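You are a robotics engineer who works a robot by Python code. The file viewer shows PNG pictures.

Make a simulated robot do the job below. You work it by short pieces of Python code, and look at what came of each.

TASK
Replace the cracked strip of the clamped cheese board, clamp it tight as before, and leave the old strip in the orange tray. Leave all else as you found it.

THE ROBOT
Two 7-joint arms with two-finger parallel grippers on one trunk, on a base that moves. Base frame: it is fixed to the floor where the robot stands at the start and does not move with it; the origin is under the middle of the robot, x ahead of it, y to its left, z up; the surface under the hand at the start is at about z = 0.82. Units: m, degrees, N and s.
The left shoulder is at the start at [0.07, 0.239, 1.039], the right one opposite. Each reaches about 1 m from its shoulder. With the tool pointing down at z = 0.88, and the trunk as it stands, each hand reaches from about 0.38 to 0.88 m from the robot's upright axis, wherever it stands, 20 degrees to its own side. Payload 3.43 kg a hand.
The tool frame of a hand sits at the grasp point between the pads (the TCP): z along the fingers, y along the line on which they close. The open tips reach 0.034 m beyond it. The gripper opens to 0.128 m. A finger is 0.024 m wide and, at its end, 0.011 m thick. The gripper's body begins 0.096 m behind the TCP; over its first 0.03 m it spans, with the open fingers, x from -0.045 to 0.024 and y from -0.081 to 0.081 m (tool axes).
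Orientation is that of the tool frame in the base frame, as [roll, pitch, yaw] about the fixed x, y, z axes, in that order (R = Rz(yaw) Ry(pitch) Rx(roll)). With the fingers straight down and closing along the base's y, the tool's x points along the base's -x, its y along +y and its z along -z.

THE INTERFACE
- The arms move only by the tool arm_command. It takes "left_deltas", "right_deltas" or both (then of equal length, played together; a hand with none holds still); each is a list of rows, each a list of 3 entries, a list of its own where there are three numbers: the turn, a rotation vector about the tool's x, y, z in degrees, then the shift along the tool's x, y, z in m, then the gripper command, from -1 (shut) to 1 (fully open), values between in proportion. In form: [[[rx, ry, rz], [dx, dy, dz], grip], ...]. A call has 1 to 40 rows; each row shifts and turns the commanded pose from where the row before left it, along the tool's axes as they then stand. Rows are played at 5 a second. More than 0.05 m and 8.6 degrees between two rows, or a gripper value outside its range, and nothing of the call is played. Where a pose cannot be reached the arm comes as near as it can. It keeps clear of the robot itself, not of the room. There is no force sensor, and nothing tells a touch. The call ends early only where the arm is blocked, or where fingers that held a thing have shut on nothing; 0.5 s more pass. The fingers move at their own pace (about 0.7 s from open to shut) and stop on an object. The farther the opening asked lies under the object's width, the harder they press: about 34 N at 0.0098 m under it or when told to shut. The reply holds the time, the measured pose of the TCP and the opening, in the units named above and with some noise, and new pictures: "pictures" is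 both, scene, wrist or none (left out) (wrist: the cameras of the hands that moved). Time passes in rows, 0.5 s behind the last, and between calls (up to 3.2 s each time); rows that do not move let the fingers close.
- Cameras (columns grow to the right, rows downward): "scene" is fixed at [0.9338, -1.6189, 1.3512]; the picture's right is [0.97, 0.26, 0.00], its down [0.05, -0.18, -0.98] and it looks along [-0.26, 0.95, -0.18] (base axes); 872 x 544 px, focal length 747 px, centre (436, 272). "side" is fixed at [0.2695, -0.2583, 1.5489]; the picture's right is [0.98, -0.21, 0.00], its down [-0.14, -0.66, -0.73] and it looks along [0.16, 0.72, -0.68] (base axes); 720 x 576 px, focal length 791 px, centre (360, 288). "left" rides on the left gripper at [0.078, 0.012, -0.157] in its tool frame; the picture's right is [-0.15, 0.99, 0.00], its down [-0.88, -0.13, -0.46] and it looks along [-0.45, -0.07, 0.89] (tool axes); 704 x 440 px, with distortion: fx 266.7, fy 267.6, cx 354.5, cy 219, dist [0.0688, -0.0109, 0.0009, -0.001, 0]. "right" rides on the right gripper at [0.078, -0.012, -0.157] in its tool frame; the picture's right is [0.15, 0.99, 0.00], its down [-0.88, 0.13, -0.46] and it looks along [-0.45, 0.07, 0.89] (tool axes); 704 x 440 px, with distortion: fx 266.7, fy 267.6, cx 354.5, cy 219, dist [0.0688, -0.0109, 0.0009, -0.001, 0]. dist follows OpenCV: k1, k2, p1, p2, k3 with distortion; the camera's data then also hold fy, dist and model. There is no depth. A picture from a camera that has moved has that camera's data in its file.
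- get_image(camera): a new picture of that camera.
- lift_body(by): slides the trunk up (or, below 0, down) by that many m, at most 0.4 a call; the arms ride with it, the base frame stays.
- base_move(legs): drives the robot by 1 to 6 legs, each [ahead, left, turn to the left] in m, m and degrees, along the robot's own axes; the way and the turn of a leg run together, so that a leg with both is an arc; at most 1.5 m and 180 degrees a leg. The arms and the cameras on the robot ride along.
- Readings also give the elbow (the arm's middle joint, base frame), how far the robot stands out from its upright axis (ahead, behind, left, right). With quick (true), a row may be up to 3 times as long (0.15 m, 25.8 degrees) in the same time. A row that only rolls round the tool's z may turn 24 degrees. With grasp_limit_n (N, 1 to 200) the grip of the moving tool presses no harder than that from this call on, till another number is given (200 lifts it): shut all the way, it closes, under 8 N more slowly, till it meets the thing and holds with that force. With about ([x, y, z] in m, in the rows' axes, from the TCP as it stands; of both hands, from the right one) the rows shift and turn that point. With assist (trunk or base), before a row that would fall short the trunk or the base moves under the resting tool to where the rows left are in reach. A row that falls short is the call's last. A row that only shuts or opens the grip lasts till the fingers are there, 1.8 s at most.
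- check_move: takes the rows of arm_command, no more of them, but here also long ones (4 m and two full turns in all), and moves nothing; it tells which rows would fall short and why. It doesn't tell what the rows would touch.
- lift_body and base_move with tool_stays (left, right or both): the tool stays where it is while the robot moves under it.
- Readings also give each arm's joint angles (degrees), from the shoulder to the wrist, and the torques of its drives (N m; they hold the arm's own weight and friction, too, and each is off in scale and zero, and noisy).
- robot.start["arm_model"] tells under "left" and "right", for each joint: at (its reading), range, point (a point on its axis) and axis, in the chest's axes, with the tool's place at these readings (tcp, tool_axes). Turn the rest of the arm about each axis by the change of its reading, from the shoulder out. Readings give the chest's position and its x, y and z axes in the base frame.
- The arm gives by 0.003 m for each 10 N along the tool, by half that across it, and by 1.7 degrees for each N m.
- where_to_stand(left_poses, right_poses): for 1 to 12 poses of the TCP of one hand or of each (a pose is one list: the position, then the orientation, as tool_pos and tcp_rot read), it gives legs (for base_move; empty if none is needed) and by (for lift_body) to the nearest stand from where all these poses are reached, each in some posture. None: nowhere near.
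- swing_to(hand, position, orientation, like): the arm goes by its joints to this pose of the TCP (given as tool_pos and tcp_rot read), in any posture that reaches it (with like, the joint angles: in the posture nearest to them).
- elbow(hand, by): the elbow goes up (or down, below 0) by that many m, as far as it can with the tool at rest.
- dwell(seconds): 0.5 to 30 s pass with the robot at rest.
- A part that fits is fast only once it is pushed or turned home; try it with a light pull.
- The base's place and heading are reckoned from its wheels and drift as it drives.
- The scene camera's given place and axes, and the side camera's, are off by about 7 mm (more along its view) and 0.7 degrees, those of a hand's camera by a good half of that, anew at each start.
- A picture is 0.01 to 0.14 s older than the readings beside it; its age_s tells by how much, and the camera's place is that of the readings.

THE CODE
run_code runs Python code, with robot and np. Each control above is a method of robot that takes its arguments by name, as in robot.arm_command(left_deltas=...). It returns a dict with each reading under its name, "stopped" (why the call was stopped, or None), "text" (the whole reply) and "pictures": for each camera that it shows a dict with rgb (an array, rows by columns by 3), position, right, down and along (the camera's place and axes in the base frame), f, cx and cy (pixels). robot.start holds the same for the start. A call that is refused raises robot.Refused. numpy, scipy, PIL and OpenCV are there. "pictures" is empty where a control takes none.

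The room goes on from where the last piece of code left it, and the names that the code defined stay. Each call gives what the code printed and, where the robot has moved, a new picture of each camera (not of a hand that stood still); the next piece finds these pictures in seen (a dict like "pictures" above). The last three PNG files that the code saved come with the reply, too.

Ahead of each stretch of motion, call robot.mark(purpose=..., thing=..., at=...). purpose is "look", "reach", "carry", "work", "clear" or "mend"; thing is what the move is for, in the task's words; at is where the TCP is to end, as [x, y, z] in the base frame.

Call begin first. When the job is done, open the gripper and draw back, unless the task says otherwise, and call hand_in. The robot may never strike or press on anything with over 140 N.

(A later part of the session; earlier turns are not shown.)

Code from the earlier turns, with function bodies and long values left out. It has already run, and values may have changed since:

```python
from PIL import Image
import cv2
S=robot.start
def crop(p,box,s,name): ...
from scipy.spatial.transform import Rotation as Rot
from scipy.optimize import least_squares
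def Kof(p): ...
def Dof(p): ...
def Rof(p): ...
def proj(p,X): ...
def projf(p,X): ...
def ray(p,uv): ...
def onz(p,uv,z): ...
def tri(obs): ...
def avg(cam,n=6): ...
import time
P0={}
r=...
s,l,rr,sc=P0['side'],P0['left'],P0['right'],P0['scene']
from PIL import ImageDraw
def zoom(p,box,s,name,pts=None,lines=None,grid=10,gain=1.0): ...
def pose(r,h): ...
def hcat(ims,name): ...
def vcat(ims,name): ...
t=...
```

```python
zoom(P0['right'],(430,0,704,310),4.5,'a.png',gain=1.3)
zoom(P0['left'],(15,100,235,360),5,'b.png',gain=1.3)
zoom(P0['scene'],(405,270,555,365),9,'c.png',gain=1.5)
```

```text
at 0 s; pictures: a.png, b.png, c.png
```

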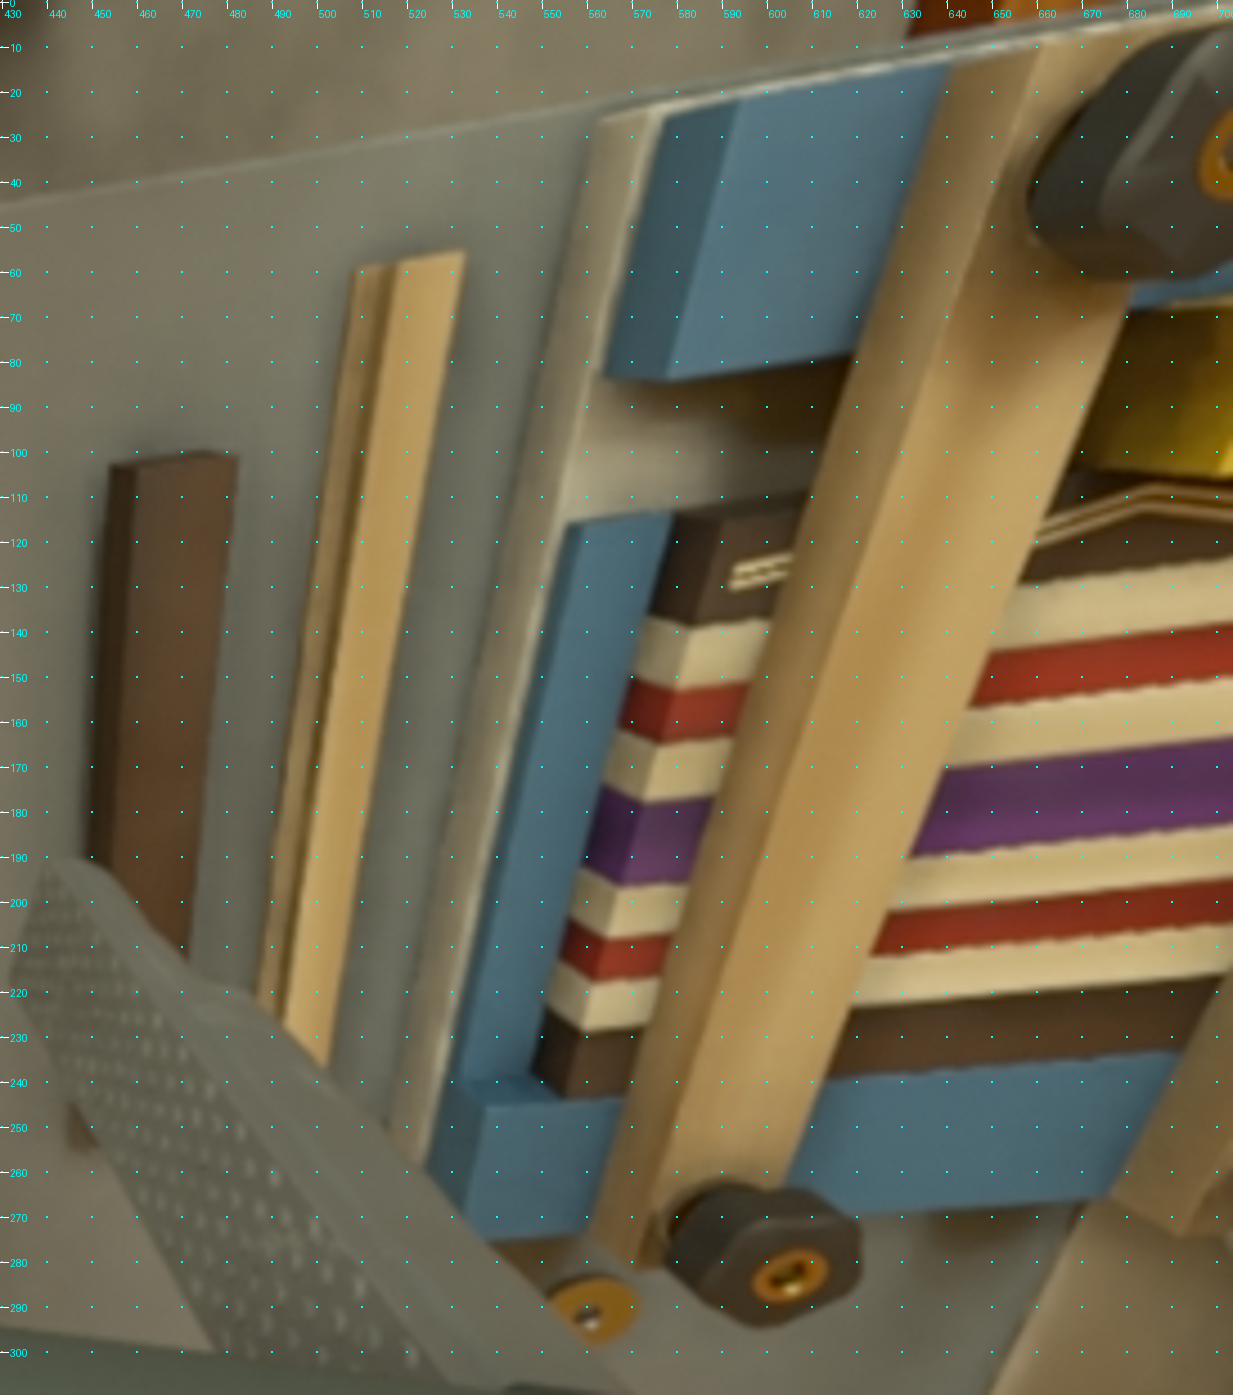

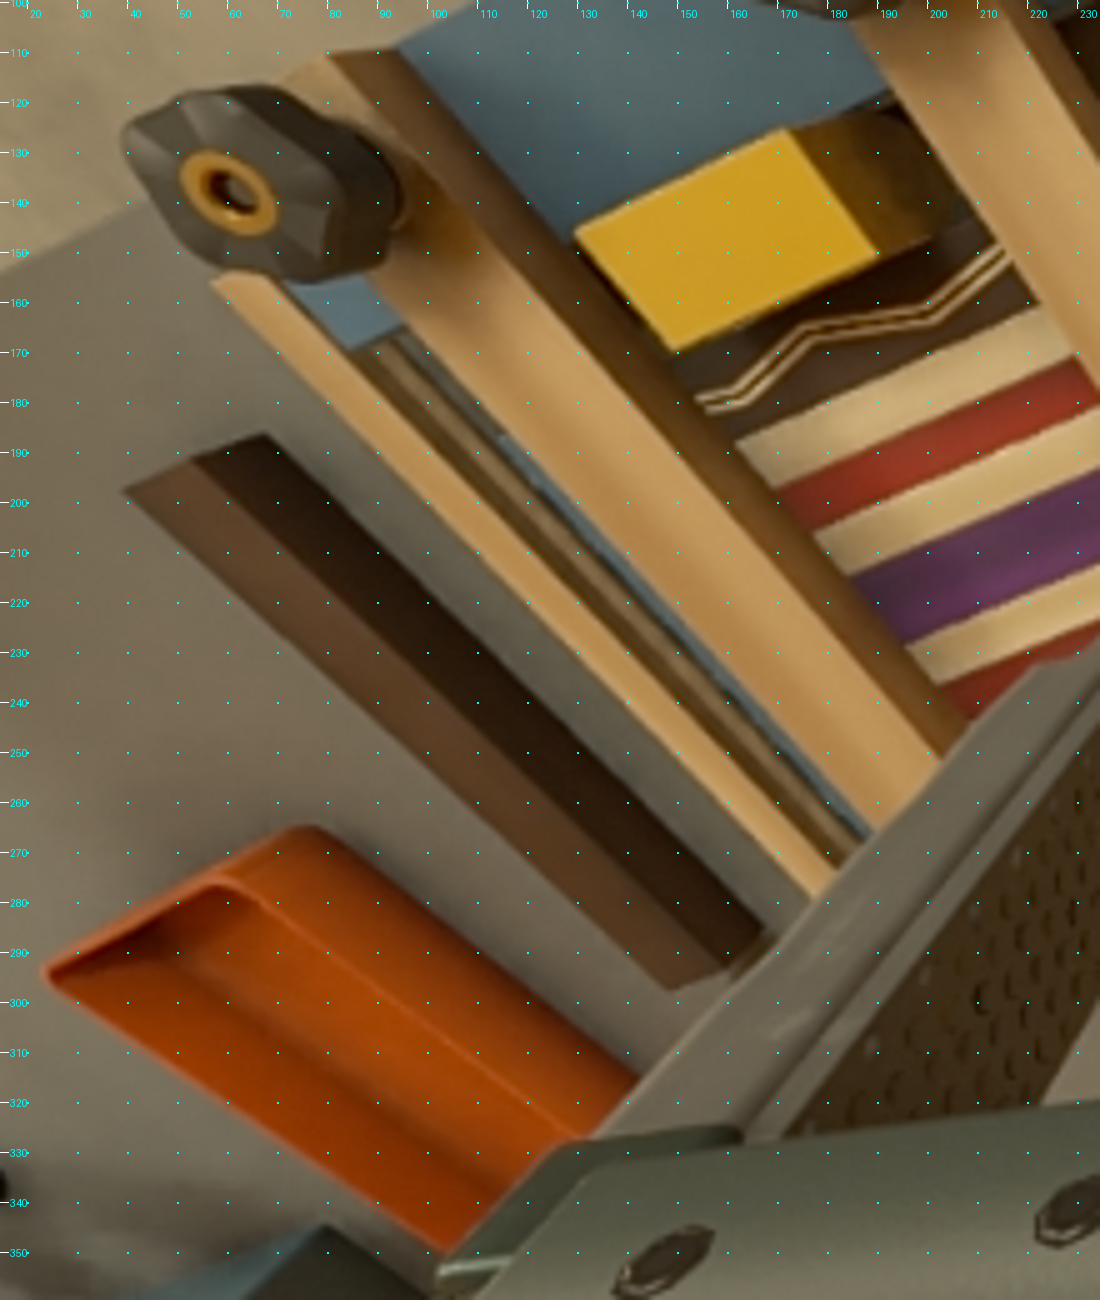

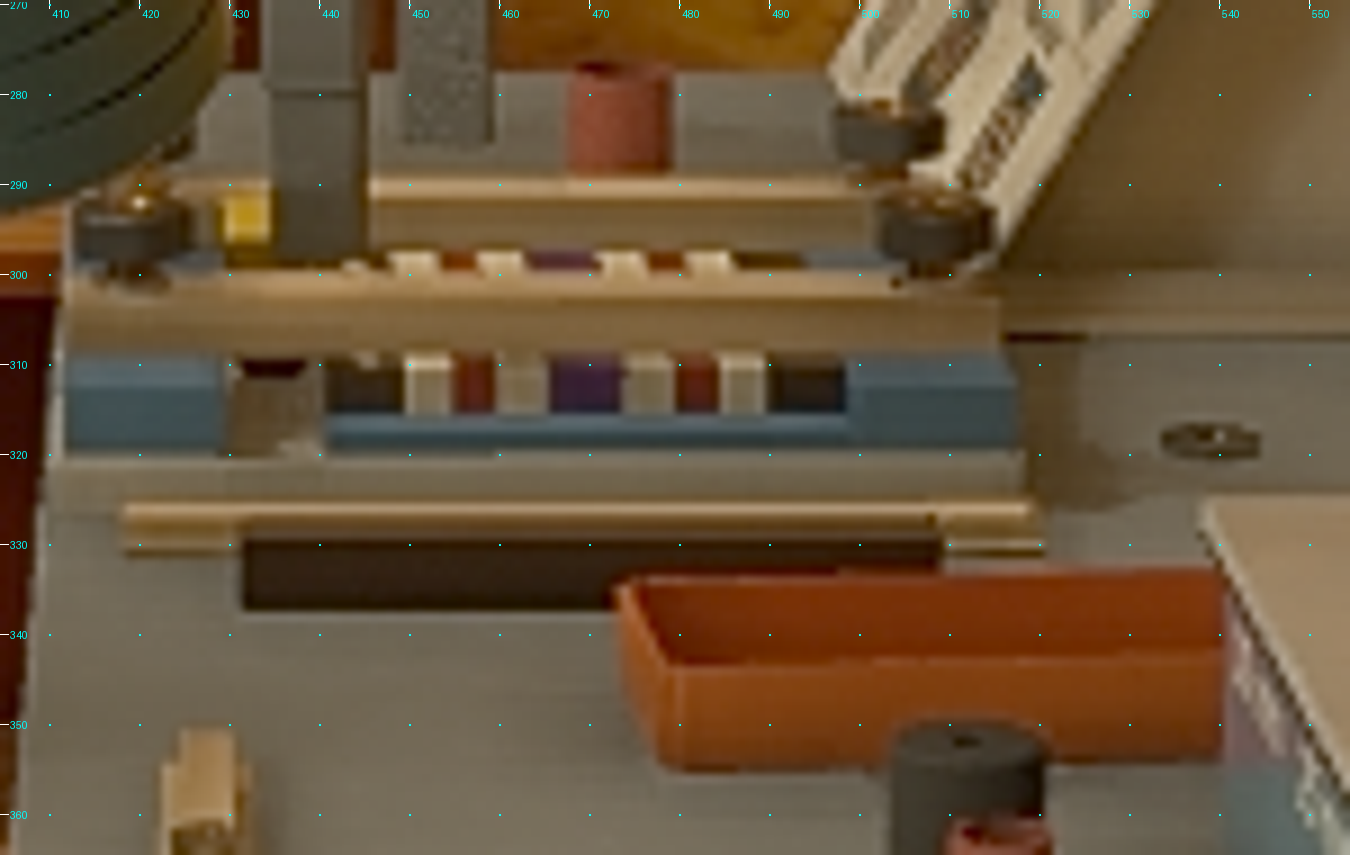

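```python
# views: name -> dict(cam, p(nominal picture), t,R (tool pose) )
V={}
for c in P0: V[c+'0']=P0[c]
CT={}  # nominal camera in tool frame
CT['left']=(np.array([.078,.012,-.157]),None);CT['right']=(np.array([.078,-.012,-.157]),None)
for h in ['left','right']:
    t,R=pose(S,h); q=S['pictures'][h]
    CT[h]=(R.T@(q['position']-t),Rof(q)@R); V[h+'0']['t']=t; V[h+'0']['R']=R
    print(CT[h])
M=dict(x0=.48,y0=.41,th=16.,zt=.82,zb=.835,zf=.855,zs=.855,zc=.873,zk=.895,zr=.841,zw=.885,
 uf0=-.14,uf1=-.095,uf3=.14,uk=.12,uc0=-.14,uc1=.14,vf=.12,vs=.1,vk=.07,wc=.014,uw0=-.095,uw1=-.065,vw0=-.03,vw1=.03,ur0=-.065,
 nx=.55,ny=.2,nth=16.,nl=.1,nw=.011,nh=.02,wx=.68,wy=.44,wz=.823,fw=.012)
for i,u in enumerate(np.linspace(-.065,.095,10)): M['us%d'%i]=u
for c in P0:
    for k in 'xyzabc': M[c+'_'+k]=0.
def J(m,u,v,z):
    a=np.radians(m['th']); return np.array([m['x0']+u*np.cos(a)-v*np.sin(a),m['y0']+u*np.sin(a)+v*np.cos(a),z])
def N(m,u,v,z):
    a=np.radians(m['nth']); return np.array([m['nx']+u*np.cos(a)-v*np.sin(a),m['ny']+u*np.sin(a)+v*np.cos(a),z])
def cal(p,m=None,name=None):
    m=m or M; c=p['cam']; R=Rof(p)
    d=np.array([m[c+'_'+k] for k in 'xyz']); w=np.array([m[c+'_'+k] for k in 'abc'])
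    if name and name+'_x' in m and name!=c:
        d=d+np.array([m[name+'_'+k] for k in 'xyz']); w=w+np.array([m[name+'_'+k] for k in 'abc'])
    R2=Rot.from_rotvec(w,degrees=True).as_matrix()@R
    q=dict(p); q['position']=p['position']+d@R; q['right'],q['down'],q['along']=R2; return q
OBS=[]
def O(v,e,u,w,sig=.6): OBS.append((v,compile(e,'e','eval'),np.array([u,w]),sig,e))
def Z(box,s):
    return lambda x,y:(box[0]+x/s-.5,box[1]+y/s-.5)
z=Z((250,270),6)
for e,xy in [('j(-uk,vk,zk)',(240,132)),('j(-uk,-vk,zk)',(553,583)),('j(uf0,vf,zf)',(66,172)),('j(uf0,-vf,zf)',(590,981)),('j(uf0,-vf,zb)',(590,1047)),('j(uf1,-vf,zf)',(824,881)),('j(uf1,-vf,zb)',(822,946)),
 ('j(uc0,vk+wc,zc)',(127,213)),('j(uc0,vk-wc,zc)',(196,305)),('j(uc0,vk-wc,zs)',(200,368)),('j(uc0,-vk+wc,zc)',(420,661)),('j(uc0,-vk-wc,zc)',(502,769)),('j(uc0,-vk-wc,zs)',(504,837)),
 ('j(uw0,vw1,zw)',(461,279)),('j(uw1,vw1,zw)',(591,229)),('j(uw1,vw0,zw)',(732,410)),('j(uw0,vw0,zw)',(596,462)),
 ('j(us0,-vs,zs)',(918,740)),('j(us1,-vs,zs)',(1023,696)),('j(us2,-vs,zs)',(1087,670)),('j(us3,-vs,zs)',(1149,644)),('j(ur0,-vf,zr)',(966,866)),('j(uf0-.002,-vf-.002,zt)',(589,1120))]: O('side0',e,*z(*xy))
z=Z((400,210),4.5)
for e,xy in [('j(uk,vk,zk)',(273,95)),('j(uk,-vk,zk)',(559,379)),('j(us9,vf,zf)',(90,146)),('j(uc1,vk-wc,zc)',(352,176)),('j(uc1,vk-wc,zs)',(350,221)),('j(us4,-vs,zs)',(235,719)),('j(us5,-vs,zs)',(308,688)),
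 ('n(-nl,nw,zt+nh)',(128,1213)),('n(-nl,-nw,zt+nh)',(182,1289)),('n(-nl,-nw,zt)',(179,1339)),('n(-nl,nw,zt)',(125,1260))]: O('side0',e,*z(*xy))
z=Z((130,30),5)
for e,xy in [('j(-uk,vk,zk)',(202,260)),('j(uk,vk,zk)',(839,1198)),('j(uf0,vf,zf)',(461,45)),('j(uf1,vf,zf)',(600,290)),('j(uf1,vf,zb)',(632,292)),('j(uc0,vk+wc,zc)',(274,120)),('j(uc0,vk+wc,zs)',(318,126)),
 ('j(uw0,vw1,zw)',(211,477)),('j(uw1,vw1,zw)',(304,603)),('j(uw1,vw0,zw)',(98,704)),('j(ur0,vf,zr)',(699,423)),('j(us9,vf,zf)',(973,970)),('j(uf3,vf,zf)',(1049,1100)),('j(us1,vs,zs)',(662,561)),('j(us2,vs,zs)',(695,614)),('j(us3,vs,zs)',(723,665)),('j(us4,vs,zs)',(753,714)),('j(us5,vs,zs)',(801,795)),('j(us8,vs,zs)',(877,928)),('np.array([wx,wy,wz])',(726,1347))]: O('left0',e,*z(*xy))
z=Z((15,100),5)
for e,xy in [('j(-uk,-vk,zk)',(230,193)),('j(uw0,vw0,zw)',(573,231)),('j(uc0,-vk+wc,zc)',(326,53)),('j(uc0,-vk+wc,zs)',(396,48)),('n(-nl,-nw,zt+nh)',(120,490)),('n(-nl,nw,zt+nh)',(191,457)),('n(-nl,nw,zt)',(265,432)),('n(nl,-nw,zt+nh)',(671,991)),('n(nl,nw,zt+nh)',(728,968)),('n(nl,nw,zt)',(767,927))]: O('left0',e,*z(*xy))
z=Z((430,0),4.5)
for e,xy in [('j(uk,-vk,zk)',(791,1276)),('j(uf0,-vf,zf)',(743,98)),('j(uf0,-vf,zb)',(666,118)),('j(uf1,-vf,zf)',(669,381)),('j(uf1,-vf,zb)',(603,376)),('j(ur0,-vf,zr)',(576,523)),('j(us1,-vs,zs)',(692,627)),('j(us2,-vs,zs)',(677,687)),('j(us3,-vs,zs)',(662,743)),('j(us4,-vs,zs)',(646,802)),('j(us5,-vs,zs)',(623,886)),('j(us6,-vs,zs)',(610,937)),('j(us7,-vs,zs)',(598,982)),('j(us8,-vs,zs)',(585,1031)),('j(us9,-vs,zs)',(566,1099)),('j(us9,-vf,zf)',(488,1106)),('j(uf3,-vf,zf)',(461,1241)),('j(uc1,-vk-wc,zc)',(638,1272)),('j(uc1,vk-wc,zc)',(1180,1236)),('j(uc1,vk-wc,zs)',(1108,1198)),
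 ('n(-nl,-nw,zt)',(110,463)),('n(-nl,-nw,zt+nh)',(137,466)),('n(-nl,nw,zt+nh)',(239,455)),('n(nl,-nw,zt+nh)',(75,1154)),('np.array([wx,wy,wz])',(594,1311))]: O('right0',e,*z(*xy))
z=Z((405,270),9)
for e,xy in [('j(uf0,-vf,zf)',(65,388)),('j(uf0,-vf,zb)',(65,455)),('j(uf1,-vf,zb)',(224,455)),('j(uf1,-vf,zf)',(224,388)),('j(uf3,-vf,zf)',(1018,384)),('j(uf3,-vf,zb)',(1018,449)),('j(ur0,-vf,zb)',(326,453)),('j(uc1,-vk-wc,zc)',(1000,295)),('j(uc1,-vk-wc,zs)',(1000,352)),('j(uc0,-vk-wc,zs)',(68,357)),('n(-nl,-nw,zt)',(243,610)),('n(-nl,-nw,zt+nh)',(243,540)),('n(nl,-nw,zt+nh)',(943,538)),('j(us1,-vs,zs)',(404,369)),('j(us8,-vs,zs)',(766,367))]: O('scene0',e,*z(*xy))
for h,L in [('left',[(266.3,201.8),(274.5,228.8),(433.7,178.6),(433.8,207.5)]),('right',[(269,165.5),(269.2,195.3),(439.2,190.3),(431.3,217.8)])]:
    for (x,y),uv in zip([('fw',-.064),('-fw',-.064),('fw',.064),('-fw',.064)],L): O(h+'0',"T('%s0',%s,%f,.034)"%(h,x,y),*uv,.4)
PRI={}
for c in P0:
    for k in 'xyz': PRI[c+'_'+k]=(0,.003 if c in('left','right') else .007)
    for k in 'abc': PRI[c+'_'+k]=(0,.35 if c in('left','right') else .6)
PRI['fw']=(.012,.0005)
def env(m):
    e=dict(m); e['j']=lambda u,v,z:J(m,u,v,z); e['n']=lambda u,v,z:N(m,u,v,z); e['np']=np
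    e['T']=lambda v,x,y,z:V[v]['t']+V[v]['R']@np.array([x,y,z]); return e
def solve(verbose=True):
    keys=list(M)
    def res(x):
        m=dict(zip(keys,x)); e=env(m); C={v:cal(V[v],m,v) for v in set(o[0] for o in OBS)}
        out=[(projf(C[v],eval(c,e))-uv)/sig for v,c,uv,sig,_ in OBS]
        return np.concatenate(out+[[(m[k]-a)/b for k,(a,b) in PRI.items()]])
    sol=least_squares(res,[M[k] for k in keys],loss='soft_l1',f_scale=2,x_scale='jac')
    M.update(zip(keys,sol.x)); sd=np.sqrt(np.diag(np.linalg.pinv(sol.jac.T@sol.jac)))
    if verbose: print(', '.join('%s %.4f(%.4f)'%(k,M[k],d) for k,d in zip(keys,sd)))
    r=sol.fun[:2*len(OBS)].reshape(-1,2); print('rms',np.sqrt((r**2).mean()))
    for o,q in zip(OBS,r):
        if abs(q).max()>2.2: print(o[0],o[4],q*o[3])
solve()
```

```text
(array([ 0.0773,  0.0113, -0.1569]), array([[-0.1429,  0.9897,  0.0011],
       [-0.8812, -0.1268, -0.4555],
       [-0.4507, -0.0661,  0.8902]]))
(array([ 0.0785, -0.0125, -0.1572]), array([[ 0.148 ,  0.989 ,  0.0012],
       [-0.881 ,  0.1324, -0.4543],
       [-0.4494,  0.0662,  0.8909]]))
x0 0.4788(0.0006), y0 0.4051(0.0004), th 15.2284(0.1095), zt 0.8170(0.0013), zb 0.8353(0.0012), zf 0.8556(0.0011), zs 0.8564(0.0011), zc 0.8741(0.0011), zk 0.9001(0.0009), zr 0.8388(0.0014), zw 0.8801(0.0010), uf0 -0.1425(0.0004), uf1 -0.0943(0.0004), uf3 0.1428(0.0009), uk 0.1222(0.0004), uc0 -0.1417(0.0004), uc1 0.1418(0.0007), vf 0.1194(0.0003), vs 0.0998(0.0003), vk 0.0679(0.0002), wc 0.0156(0.0003), uw0 -0.0933(0.0004), uw1 -0.0638(0.0005), vw0 -0.0290(0.0005), vw1 0.0289(0.0005), ur0 -0.0632(0.0005), nx 0.5447(0.0009), ny 0.2025(0.0007), nth 14.5458(0.3244), nl 0.1003(0.0004), nw 0.0120(0.0002), nh 0.0202(0.0006), wx 0.6937(0.0015), wy 0.4161(0.0010), wz 0.8211(0.0015), fw 0.0118(0.0001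), us0 -0.0629(0.0008), us1 -0.0396(0.0005), us2 -0.0255(0.0005), us3 -0.0117(0.0005), us4 0.0032(0.0006), us5 0.0265(0.0006), us6 0.0411(0.0009), us7 0.0546(0.0009), us8 0.0699(0.0007), us9 0.0932(0.0007), side_x 0.0010(0.0031), side_y 0.0004(0.0029), side_z 0.0032(0.0016), side_a -0.0542(0.1772), side_b -0.3784(0.1864), side_c -0.6379(0.1334), left_x 0.0040(0.0007), left_y -0.0066(0.0006), left_z -0.0026(0.0005), left_a 0.0696(0.1689), left_b 0.2191(0.1569), left_c -0.0505(0.0940), right_x 0.0021(0.0007), right_y 0.0032(0.0007), right_z 0.0014(0.0005), right_a 0.1919(0.1899), right_b 0.1929(0.1568), right_c 0.0191(0.0833), scene_x 0.0001(0.0063), scene_y 0.0022(0.0065), scene_z -0.0004(0.0055), scene_a 0.6209(0.1879), scene_b -0.2999(0.1802), scene_c -0.2651(0.1995)
rms 0.6854194179111739
side0 j(us4,-vs,zs) [0.0884 1.9865]
side0 j(us5,-vs,zs) [0.6931 1.6673]
right0 n(nl,-nw,zt+nh) [ 2.8249 -0.7871]
at 0 s; pictures: none, as the robot has not moved
```

```python
def j(u,v,z): return J(M,u,v,z)
def uvz(X):
    a=np.radians(M['th']); d=np.array(X)[:2]-[M['x0'],M['y0']]
    return np.array([d[0]*np.cos(a)+d[1]*np.sin(a),-d[0]*np.sin(a)+d[1]*np.cos(a),X[2]])
def rect(p,ur,vr,z,res=.0002,name=None,grid=.01,gain=1.4,arr=False):
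    # up = +u, left = +v
    us=np.arange(ur[1],ur[0],-res); vs=np.arange(vr[1],vr[0],-res)
    U,W=np.meshgrid(us,vs,indexing='ij'); X=np.moveaxis(J(M,U,W,np.full_like(U,z)),0,-1)
    m=projf(p,X).astype(np.float32); a=cv2.remap(p['rgb'],m[...,0],m[...,1],cv2.INTER_CUBIC)
    if arr: return a,us,vs
    im=Image.fromarray((255*(a/255.)**(1/gain)).astype(np.uint8)); d=ImageDraw.Draw(im)
    if grid:
        gu=np.arange(np.ceil(ur[0]/grid),ur[1]/grid)*grid; gv=np.arange(np.ceil(vr[0]/grid),vr[1]/grid)*grid
        for u in gu:
            y=(ur[1]-u)/res; d.text((0,y-5),'%d'%round(u*1000),fill=(0,255,255))
            for v in gv:
                x=(vr[1]-v)/res; d.rectangle([x-.5,y-.5,x+.5,y+.5],fill=(0,255,255))
        for v in gv: d.text(((vr[1]-v)/res-6,0),'%d'%round(v*1000),fill=(0,255,255))
    if name: im.save(name)
    return im
KN={'NL':(-1,1),'NR':(-1,-1),'FL':(1,1),'FR':(1,-1)}
def kuv(k): return KN[k][0]*M['uk'],KN[k][1]*M['vk']
def krect(p,k,z=.897,**kw):
    u,v=kuv(k); return rect(p,(u-.03,u+.03),(v-.03,v+.03),z,gain=1.8,**kw)
C0={c:cal(P0[c]) for c in P0}
vcat([hcat([krect(C0['side'],k) for k in KN],None),hcat([krect(C0['left' if k!='FR' else 'right'],k) for k in KN],None)],'a.png')
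hcat([rect(C0['side'],(-.2,.35),(-.2,.55),.817,.001,grid=.05),rect(C0['right'],(-.2,.35),(-.6,-.1),.817,.001,grid=.05)],'b.png')
hcat([rect(C0['left'],(-.2,.35),(-.5,.55),.817,.001,grid=.05)],'c.png')
```

```text
at 0 s; pictures: a.png, b.png, c.png
```

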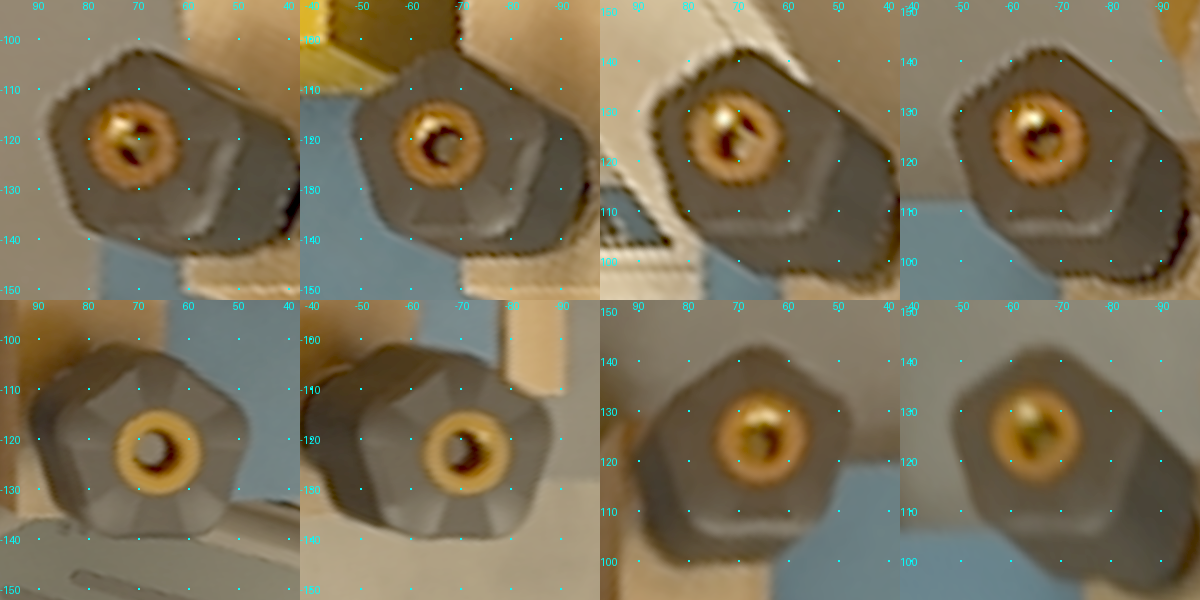

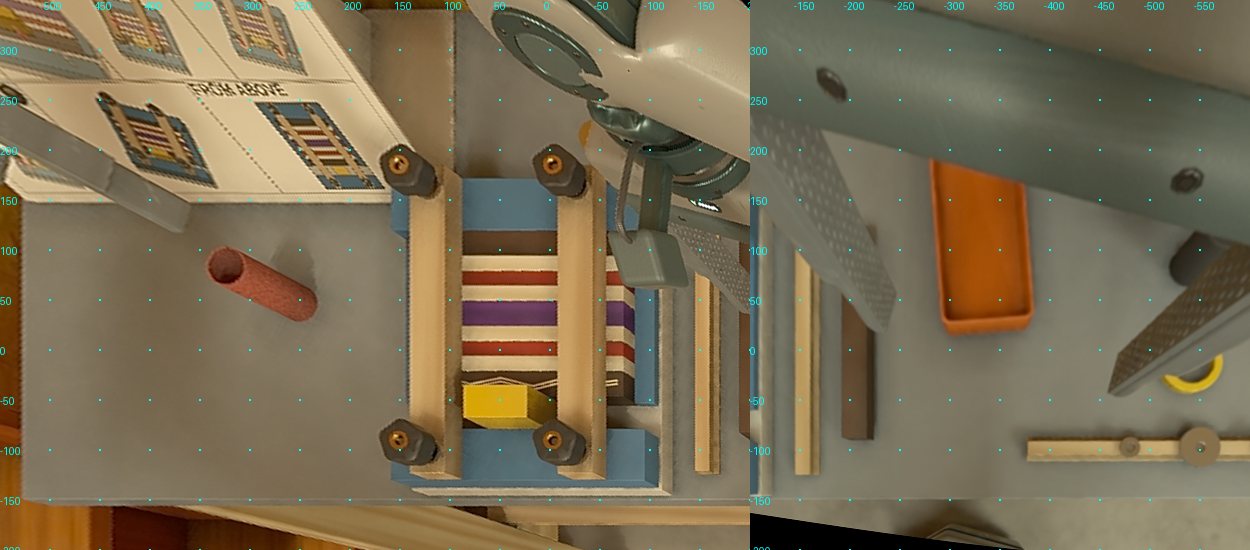

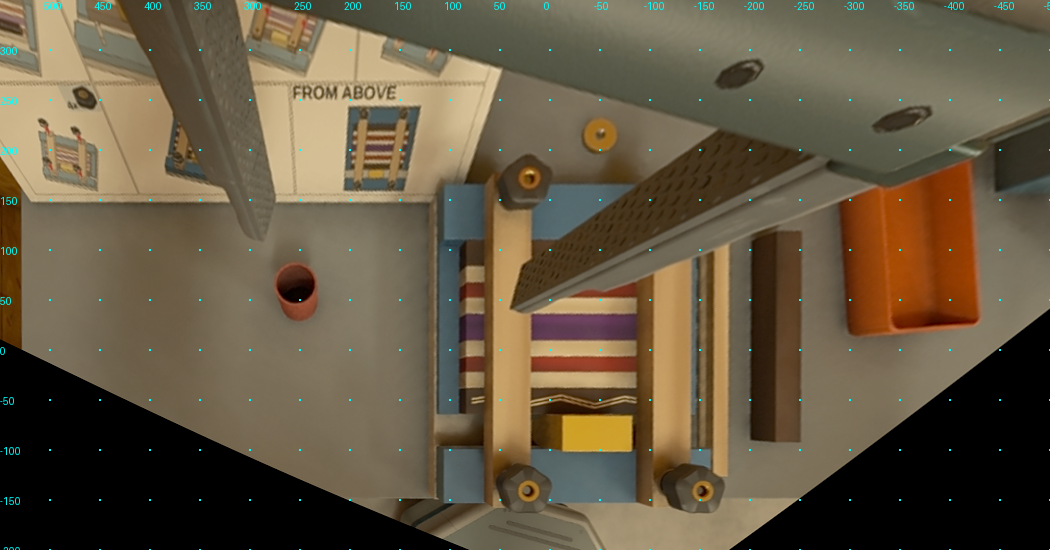

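```python
from scipy.spatial.transform import Slerp
from scipy.interpolate import PchipInterpolator
RD=np.diag([-1.,1,-1])
def Rz(a): return Rot.from_euler('z',a,degrees=True).as_matrix()
def RJ(psi,tu=0,tv=0):
    # yaw psi against the jig, then tilts about the jig's u and v axes
    return Rz(M['th'])@Rot.from_rotvec([tu,tv,0],degrees=True).as_matrix()@Rz(psi)@RD
def G(w): return float(np.clip(w/.064-1,-1,1))
CMD={h:[*pose(S,h),1.0] for h in('left','right')}
CMD['left'][1]=RD.copy();CMD['right'][1]=RD.copy()
def mkrows(start,poses):
    t,R=start[0],start[1]; rows=[]
    for t2,R2,g in poses:
        rows.append([Rot.from_matrix(R.T@R2).as_rotvec(degrees=True).round(5).tolist(),(R.T@(t2-t)).round(7).tolist(),float(g)]); t,R=t2,R2
    return rows
def W2P(w): return (j(w[0],w[1],w[2]),RJ(w[3],*w[5:7]),G(w[4]))
def chk(h,ws):
    r=robot.check_move(**{h+'_deltas':mkrows(CMD[h],[W2P(w) for w in ws])}); return r['text']
for k in KN:
    u,v=kuv(k)
    for p0 in (-108,-144):
        print(k,p0,chk('left',[(u,v,.97,p0,.06),(u,v,.913,p0,.06)]+[(u,v,.913,p0+36*i,.06) for i in range(1,10)]))
```

```text
NL -108 left hand would fall short: row 9, 10, 11 (row 9: joint 3, 7 at its end (1 is at the shoulder); short by 0.001 m and 36.0 degrees; another posture of the arm reaches the last pose; with assist the robot looks for a place from which the rows are in reach)
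NL -144 left hand would fall short: row 10, 11 (row 10: joint 3, 7 at its end (1 is at the shoulder); short by 0.001 m and 36.0 degrees; another posture of the arm reaches the last pose; with assist the robot looks for a place from which the rows are in reach)
NR -108 left hand would fall short: row 8, 9, 10, 11 (row 8: joint 3, 7 at its end (1 is at the shoulder); short by 0.002 m and 14.0 degrees; another posture of the arm reaches the last pose; with assist the robot looks for a place from which the rows are in reach)
NR -144 left hand would fall short: row 9, 10, 11 (row 9: joint 3, 7 at its end (1 is at the shoulder); short by 0.001 m and 14.0 degrees; another posture of the arm reaches the last pose; with assist the robot looks for a place from which the rows are in reach)
FL -108 left hand would fall short: row 9, 10, 11 (row 9: joint 3, 7 at its end (1 is at the shoulder); short by 0.001 m and 6.0 degrees; another posture of the arm reaches the last pose; with assist the robot looks for a place from which the rows are in reach)
FL -144 left hand would fall short: row 10, 11 (row 10: joint 3, 7 at its end (1 is at the shoulder); short by 0.0 m and 6.0 degrees; another posture of the arm reaches the last pose; with assist the robot looks for a place from which the rows are in reach)
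FR -108 left hand would fall short: row 9, 10, 11 (row 9: joint 3, 7 at its end (1 is at the shoulder); short by 0.003 m and 16.0 degrees; another posture of the arm reaches the last pose; with assist the robot looks for a place from which the rows are in reach)
FR -144 left hand would fall short: row 10, 11 (row 10: joint 3, 7 at its end (1 is at the shoulder); short by 0.002 m and 16.0 degrees; another posture of the arm reaches the last pose; with assist the robot looks for a place from which the rows are in reach)
at 0 s; pictures: scene, side
```

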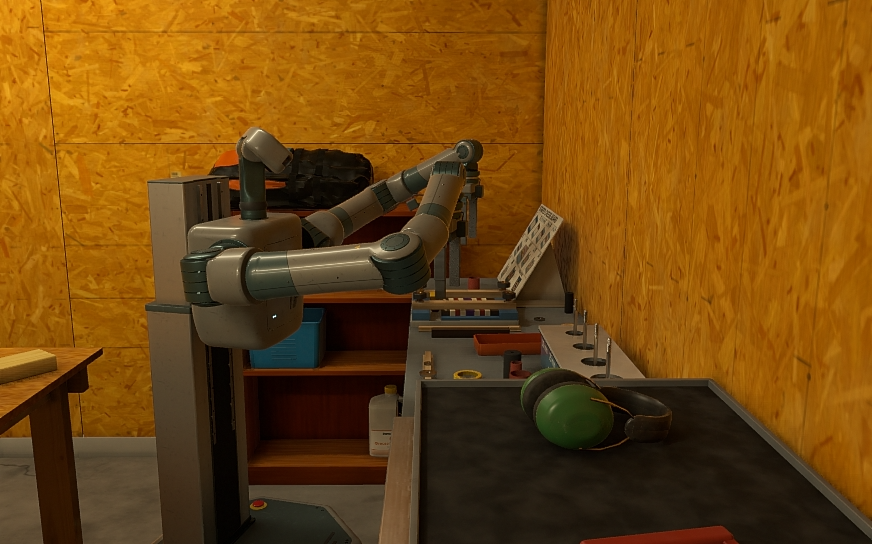

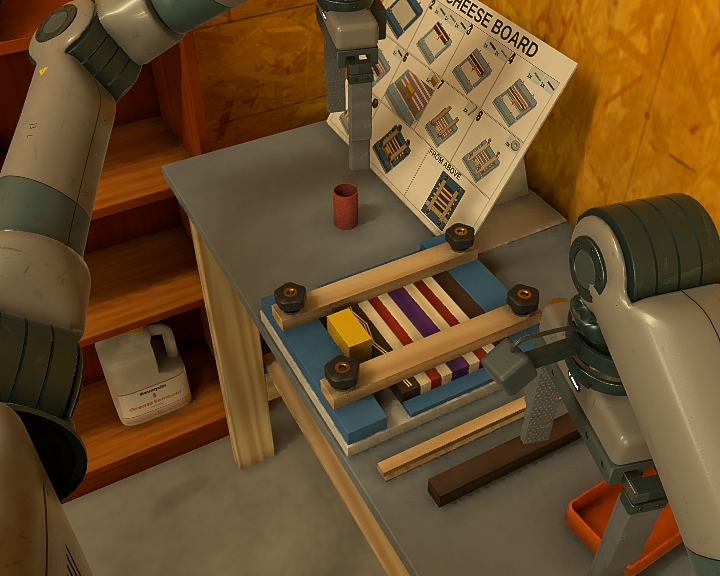

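```python
def P2W(t,R,g):
    q=uvz(t); A=Rz(-M['th'])@R@RD; return [*q,np.degrees(np.arctan2(A[1,0],A[0,0])),(g+1)*.064,0,0]
CW={h:np.array(P2W(*CMD[h])) for h in CMD}
LOG=[]
def plan(h,ws,vmax=.035,wmax=8.0,ramp=2.0,n=None):
    W=np.array([CW[h]]+[list(w)+[0]*(7-len(w)) for w in ws],float)
    D=np.diff(W,axis=0)
    cost=lambda D:np.maximum(np.linalg.norm(D[:,:3],axis=1)/vmax,np.linalg.norm(D[:,[3,5,6]],axis=1)/wmax)
    s=np.r_[0,np.cumsum(np.maximum(cost(D),1.0))]
    ss=np.linspace(0,s[-1],2001); F=PchipInterpolator(s,W)(ss)
    L=np.r_[0,np.cumsum(np.maximum(cost(np.diff(F,axis=0)),.6*(ss[1]-ss[0])))]
    n=n or int(np.ceil(L[-1]+ramp)); rp=min(ramp,n/2)
    tt=np.linspace(0,n,n*50+1); vel=np.minimum(1,np.minimum(tt,n-tt)/rp); c=np.r_[0,np.cumsum((vel[1:]+vel[:-1])/2)]; c=c/c[-1]*L[-1]
    return np.array([np.interp(c[50::50],L,F[:,i]) for i in range(7)]).T
def show(r,hs):
    for h in hs:
        t,R=pose(r,h); e=Rot.from_matrix(Rz(-M['th'])@R@CMD[h][1].T@Rz(M['th'])).as_rotvec(degrees=True)
        print(h,'t=%.1f'%r['time'],'uvz',uvz(t),'err mm',((uvz(t)-uvz(CMD[h][0]))*1e3).round(1),'rot err',e.round(2),'w',r[h+'_gripper_width'],'\n   q',r[h+'_joint angles'],'tau',r[h+'_joint torques'])
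    if r['stopped']: print('STOPPED',r['stopped'],r['text'])
def play(left=None,right=None,quiet=False,**kw):
    global LAST
    A={h:np.array(a,float) for h,a in(('left',left),('right',right)) if a is not None}
    n=max(len(a) for a in A.values())
    A={h:np.vstack([a]+[a[-1:]]*(n-len(a))) for h,a in A.items()}
    for i in range(0,n,40):
        PS={h:[W2P(w) for w in a[i:i+40]] for h,a in A.items()}
        r=robot.arm_command(**{h+'_deltas':mkrows(CMD[h],PS[h]) for h in A},pictures='none',**kw)
        for h in A: CMD[h]=list(PS[h][-1]); CW[h]=A[h][i:i+40][-1].copy()
        LAST=r; LOG.append((r,{h:CW[h].copy() for h in CW}))
        if not quiet or r['stopped']: show(r,A)
        if r['stopped']: raise RuntimeError('stopped')
    return r
def go(h,ws,**kw):
    pk={k:kw.pop(k) for k in('vmax','wmax','ramp','n') if k in kw}
    return play(**{h:plan(h,ws,**pk)},**kw)
def mark(p,thing,u,v,z): robot.mark(purpose=p,thing=thing,at=j(u,v,z).round(4).tolist())
def snap(c,name=None,n=3):
    p,_=avg(c,n)
    if c in CMD: p['t'],p['R']=pose(LAST,c); p['cmd']=[x.copy() if hasattr(x,'copy') else x for x in CMD[c]]; p['w']=LAST[c+'_gripper_width']
    if name: V[name]=p
    return cal(p)
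print(CW)
u,v=kuv('FL')
mark('reach','far left clamp knob',u,v,.913)
r=go('left',[(u,v,.955,-108,.066)])
print(r['text'])
p=snap('left','left1'); s=snap('side')
hcat([krect(p,'FL',.900),krect(s,'FL',.900),krect(p,'FR',.900),krect(p,'NL',.900)],'a.png')
```

```text
{'left': array([  0.0214,   0.1947,   1.0395, -15.2284,   0.128 ,   0.    ,
         0.    ]), 'right': array([ -0.052 ,  -0.3437,   1.0017, -15.2284,   0.128 ,   0.    ,
         0.    ])}
left t=4.2 uvz [0.1206 0.0682 0.9569] err mm [-1.6  0.3  1.9] rot err [ 0.16  0.16 -0.03] w 0.067 
   q [124.5, 63.4, -115.1, 90.6, 104.6, -96.2, -68.2] tau [13.3, -7.36, 11.69, -2.04, 0.05, -0.25, 0.14]
time: 4.2
left_tool_pos: [0.5772, 0.5025, 0.9569]
left_tcp_rot: [-179.8, -0.1, 87.2]
left_gripper_width: 0.067
left_joint angles: [124.5, 63.4, -115.1, 90.6, 104.6, -96.2, -68.2]
left_joint torques: [13.3, -7.36, 11.69, -2.04, 0.05, -0.25, 0.14]
left_elbow: [0.2579, 0.6089, 1.1522]
right_tool_pos: [0.5192, 0.0596, 1.0018]
right_tcp_rot: [-180.0, 0.0, -180.0]
right_gripper_width: 0.1278
right_joint angles: [95.3, 4.8, -64.6, 94.4, 97.8, -115.2, 92.6]
right_joint torques: [19.75, 0.59, 11.61, 0.28, 0.53, -0.05, -0.16]
right_elbow: [0.4941, -0.246, 1.092]
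left joints allow a turn about the tool's z of: [100.0, -240.0]
trunk travel left (down, up): [-0.519, 0.421]
robot x, y, heading: [-0.0044, -0.0023, 0.4]
stands out: [0.645, 0.299, 0.689, 0.314]
chest position: [0.0041, 0.0014, 1.0392]
chest axes: [[1.0, 0.0, -0.004], [0.0, 1.0, -0.002], [0.004, 0.002, 1.0]]
at 4 s; pictures: scene, left, side, a.png
```

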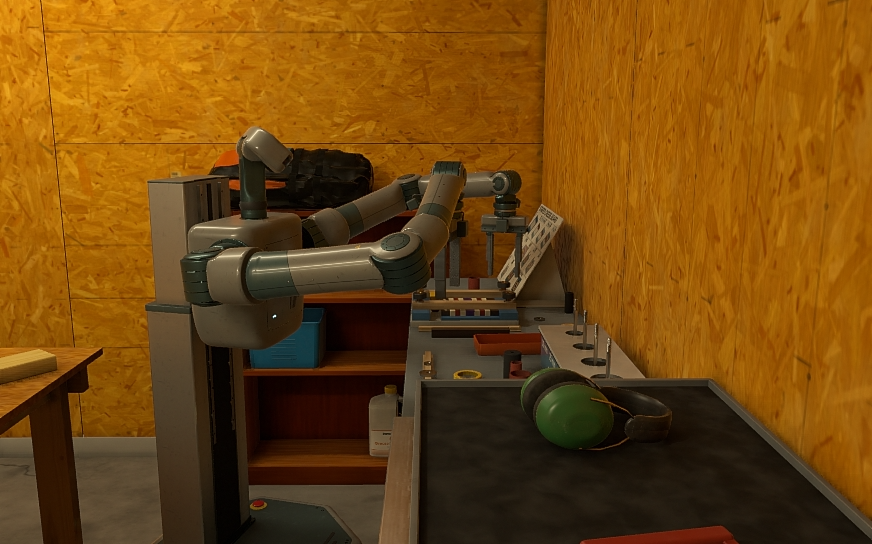

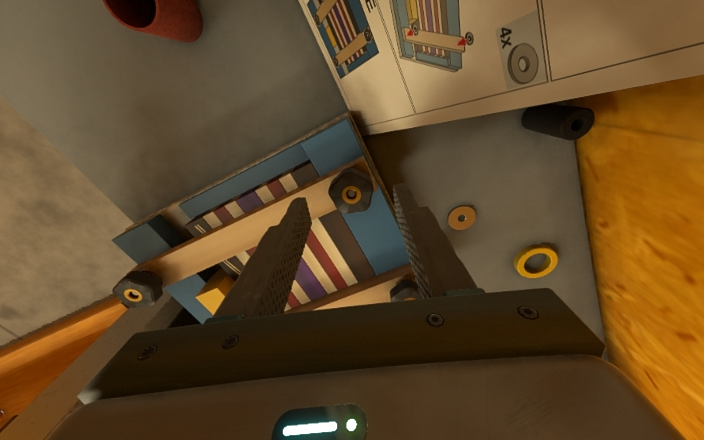

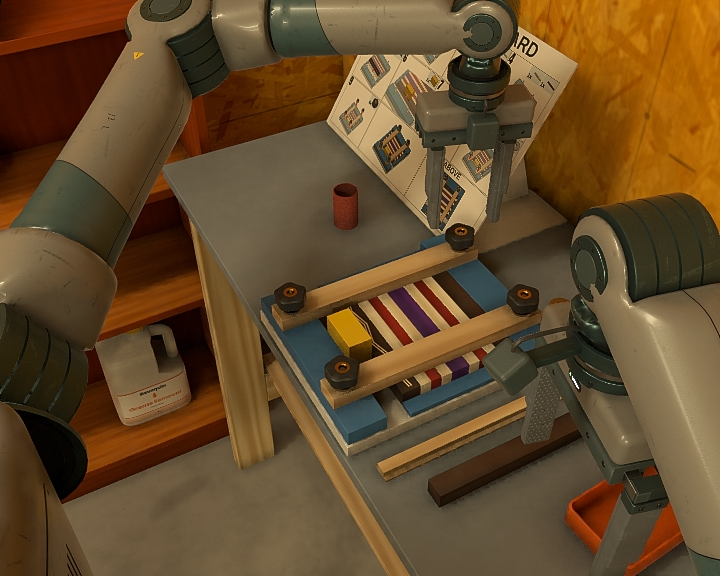

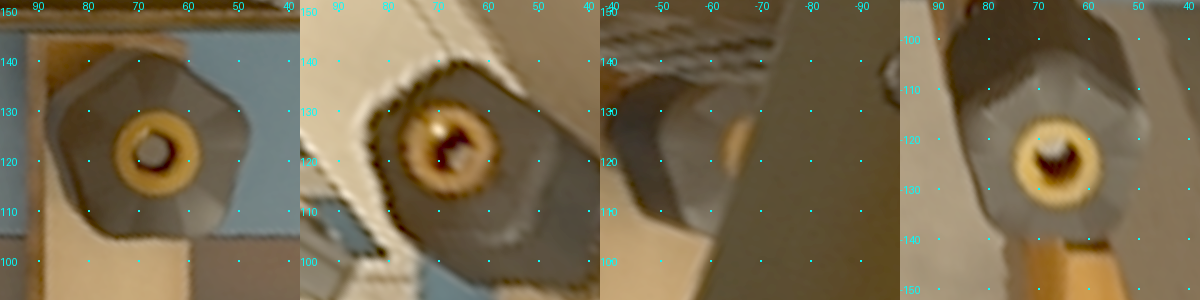

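```python
def modelpts():
    e=env(M); L=['j(%s,%s,%s)'%(a,b,c) for a,b,c in [('uk','vk','zk'),('-uk','vk','zk'),('uk','-vk','zk'),('-uk','-vk','zk')]+[(a,b,'zf') for a in('uf0','uf1','us9','uf3') for b in('vf','-vf')]+[('us%d'%i,b,'zs') for i in range(10) for b in('vs','-vs')]+[(a,b,'zc') for a in('uc0','uc1') for b in('vk+wc','vk-wc','-vk+wc','-vk-wc')]+[(a,b,'zw') for a in('uw0','uw1') for b in('vw0','vw1')]+[('ur0','vf','zr'),('ur0','-vf','zr')]]
    return np.array([eval(x,e) for x in L])
uv=projf(p,modelpts())
zoom(p,(105,165,275,320),7,'a.png',uv,gain=1.6)
zoom(p,(270,105,490,240),6,'b.png',uv,gain=1.6)
def tips(h,r=None):
    r=r or LAST; t,R=pose(r,h); w=r[h+'_gripper_width']/2
    return np.array([[x,y,.034] for x in(-.012,.012) for y in(-w-.011,-w,w,w+.011)])@R.T+t
hcat([zoom(s,(415,195,515,255),8,None,proj(s,tips('left')),gain=1.4),zoom(s,(510,400,570,460),8,None,proj(s,tips('right')),gain=1.4)],'c.png')
t,R=pose(LAST,'left'); q=V['left1']; print(R.T@(q['position']-t),Rof(q)@R)
```

```text
[ 0.0769  0.013  -0.1573] [[-0.1449  0.9895  0.0004]
 [-0.8805 -0.1287 -0.4562]
 [-0.4514 -0.0665  0.8899]]
at 4 s; pictures: a.png, b.png, c.png
```

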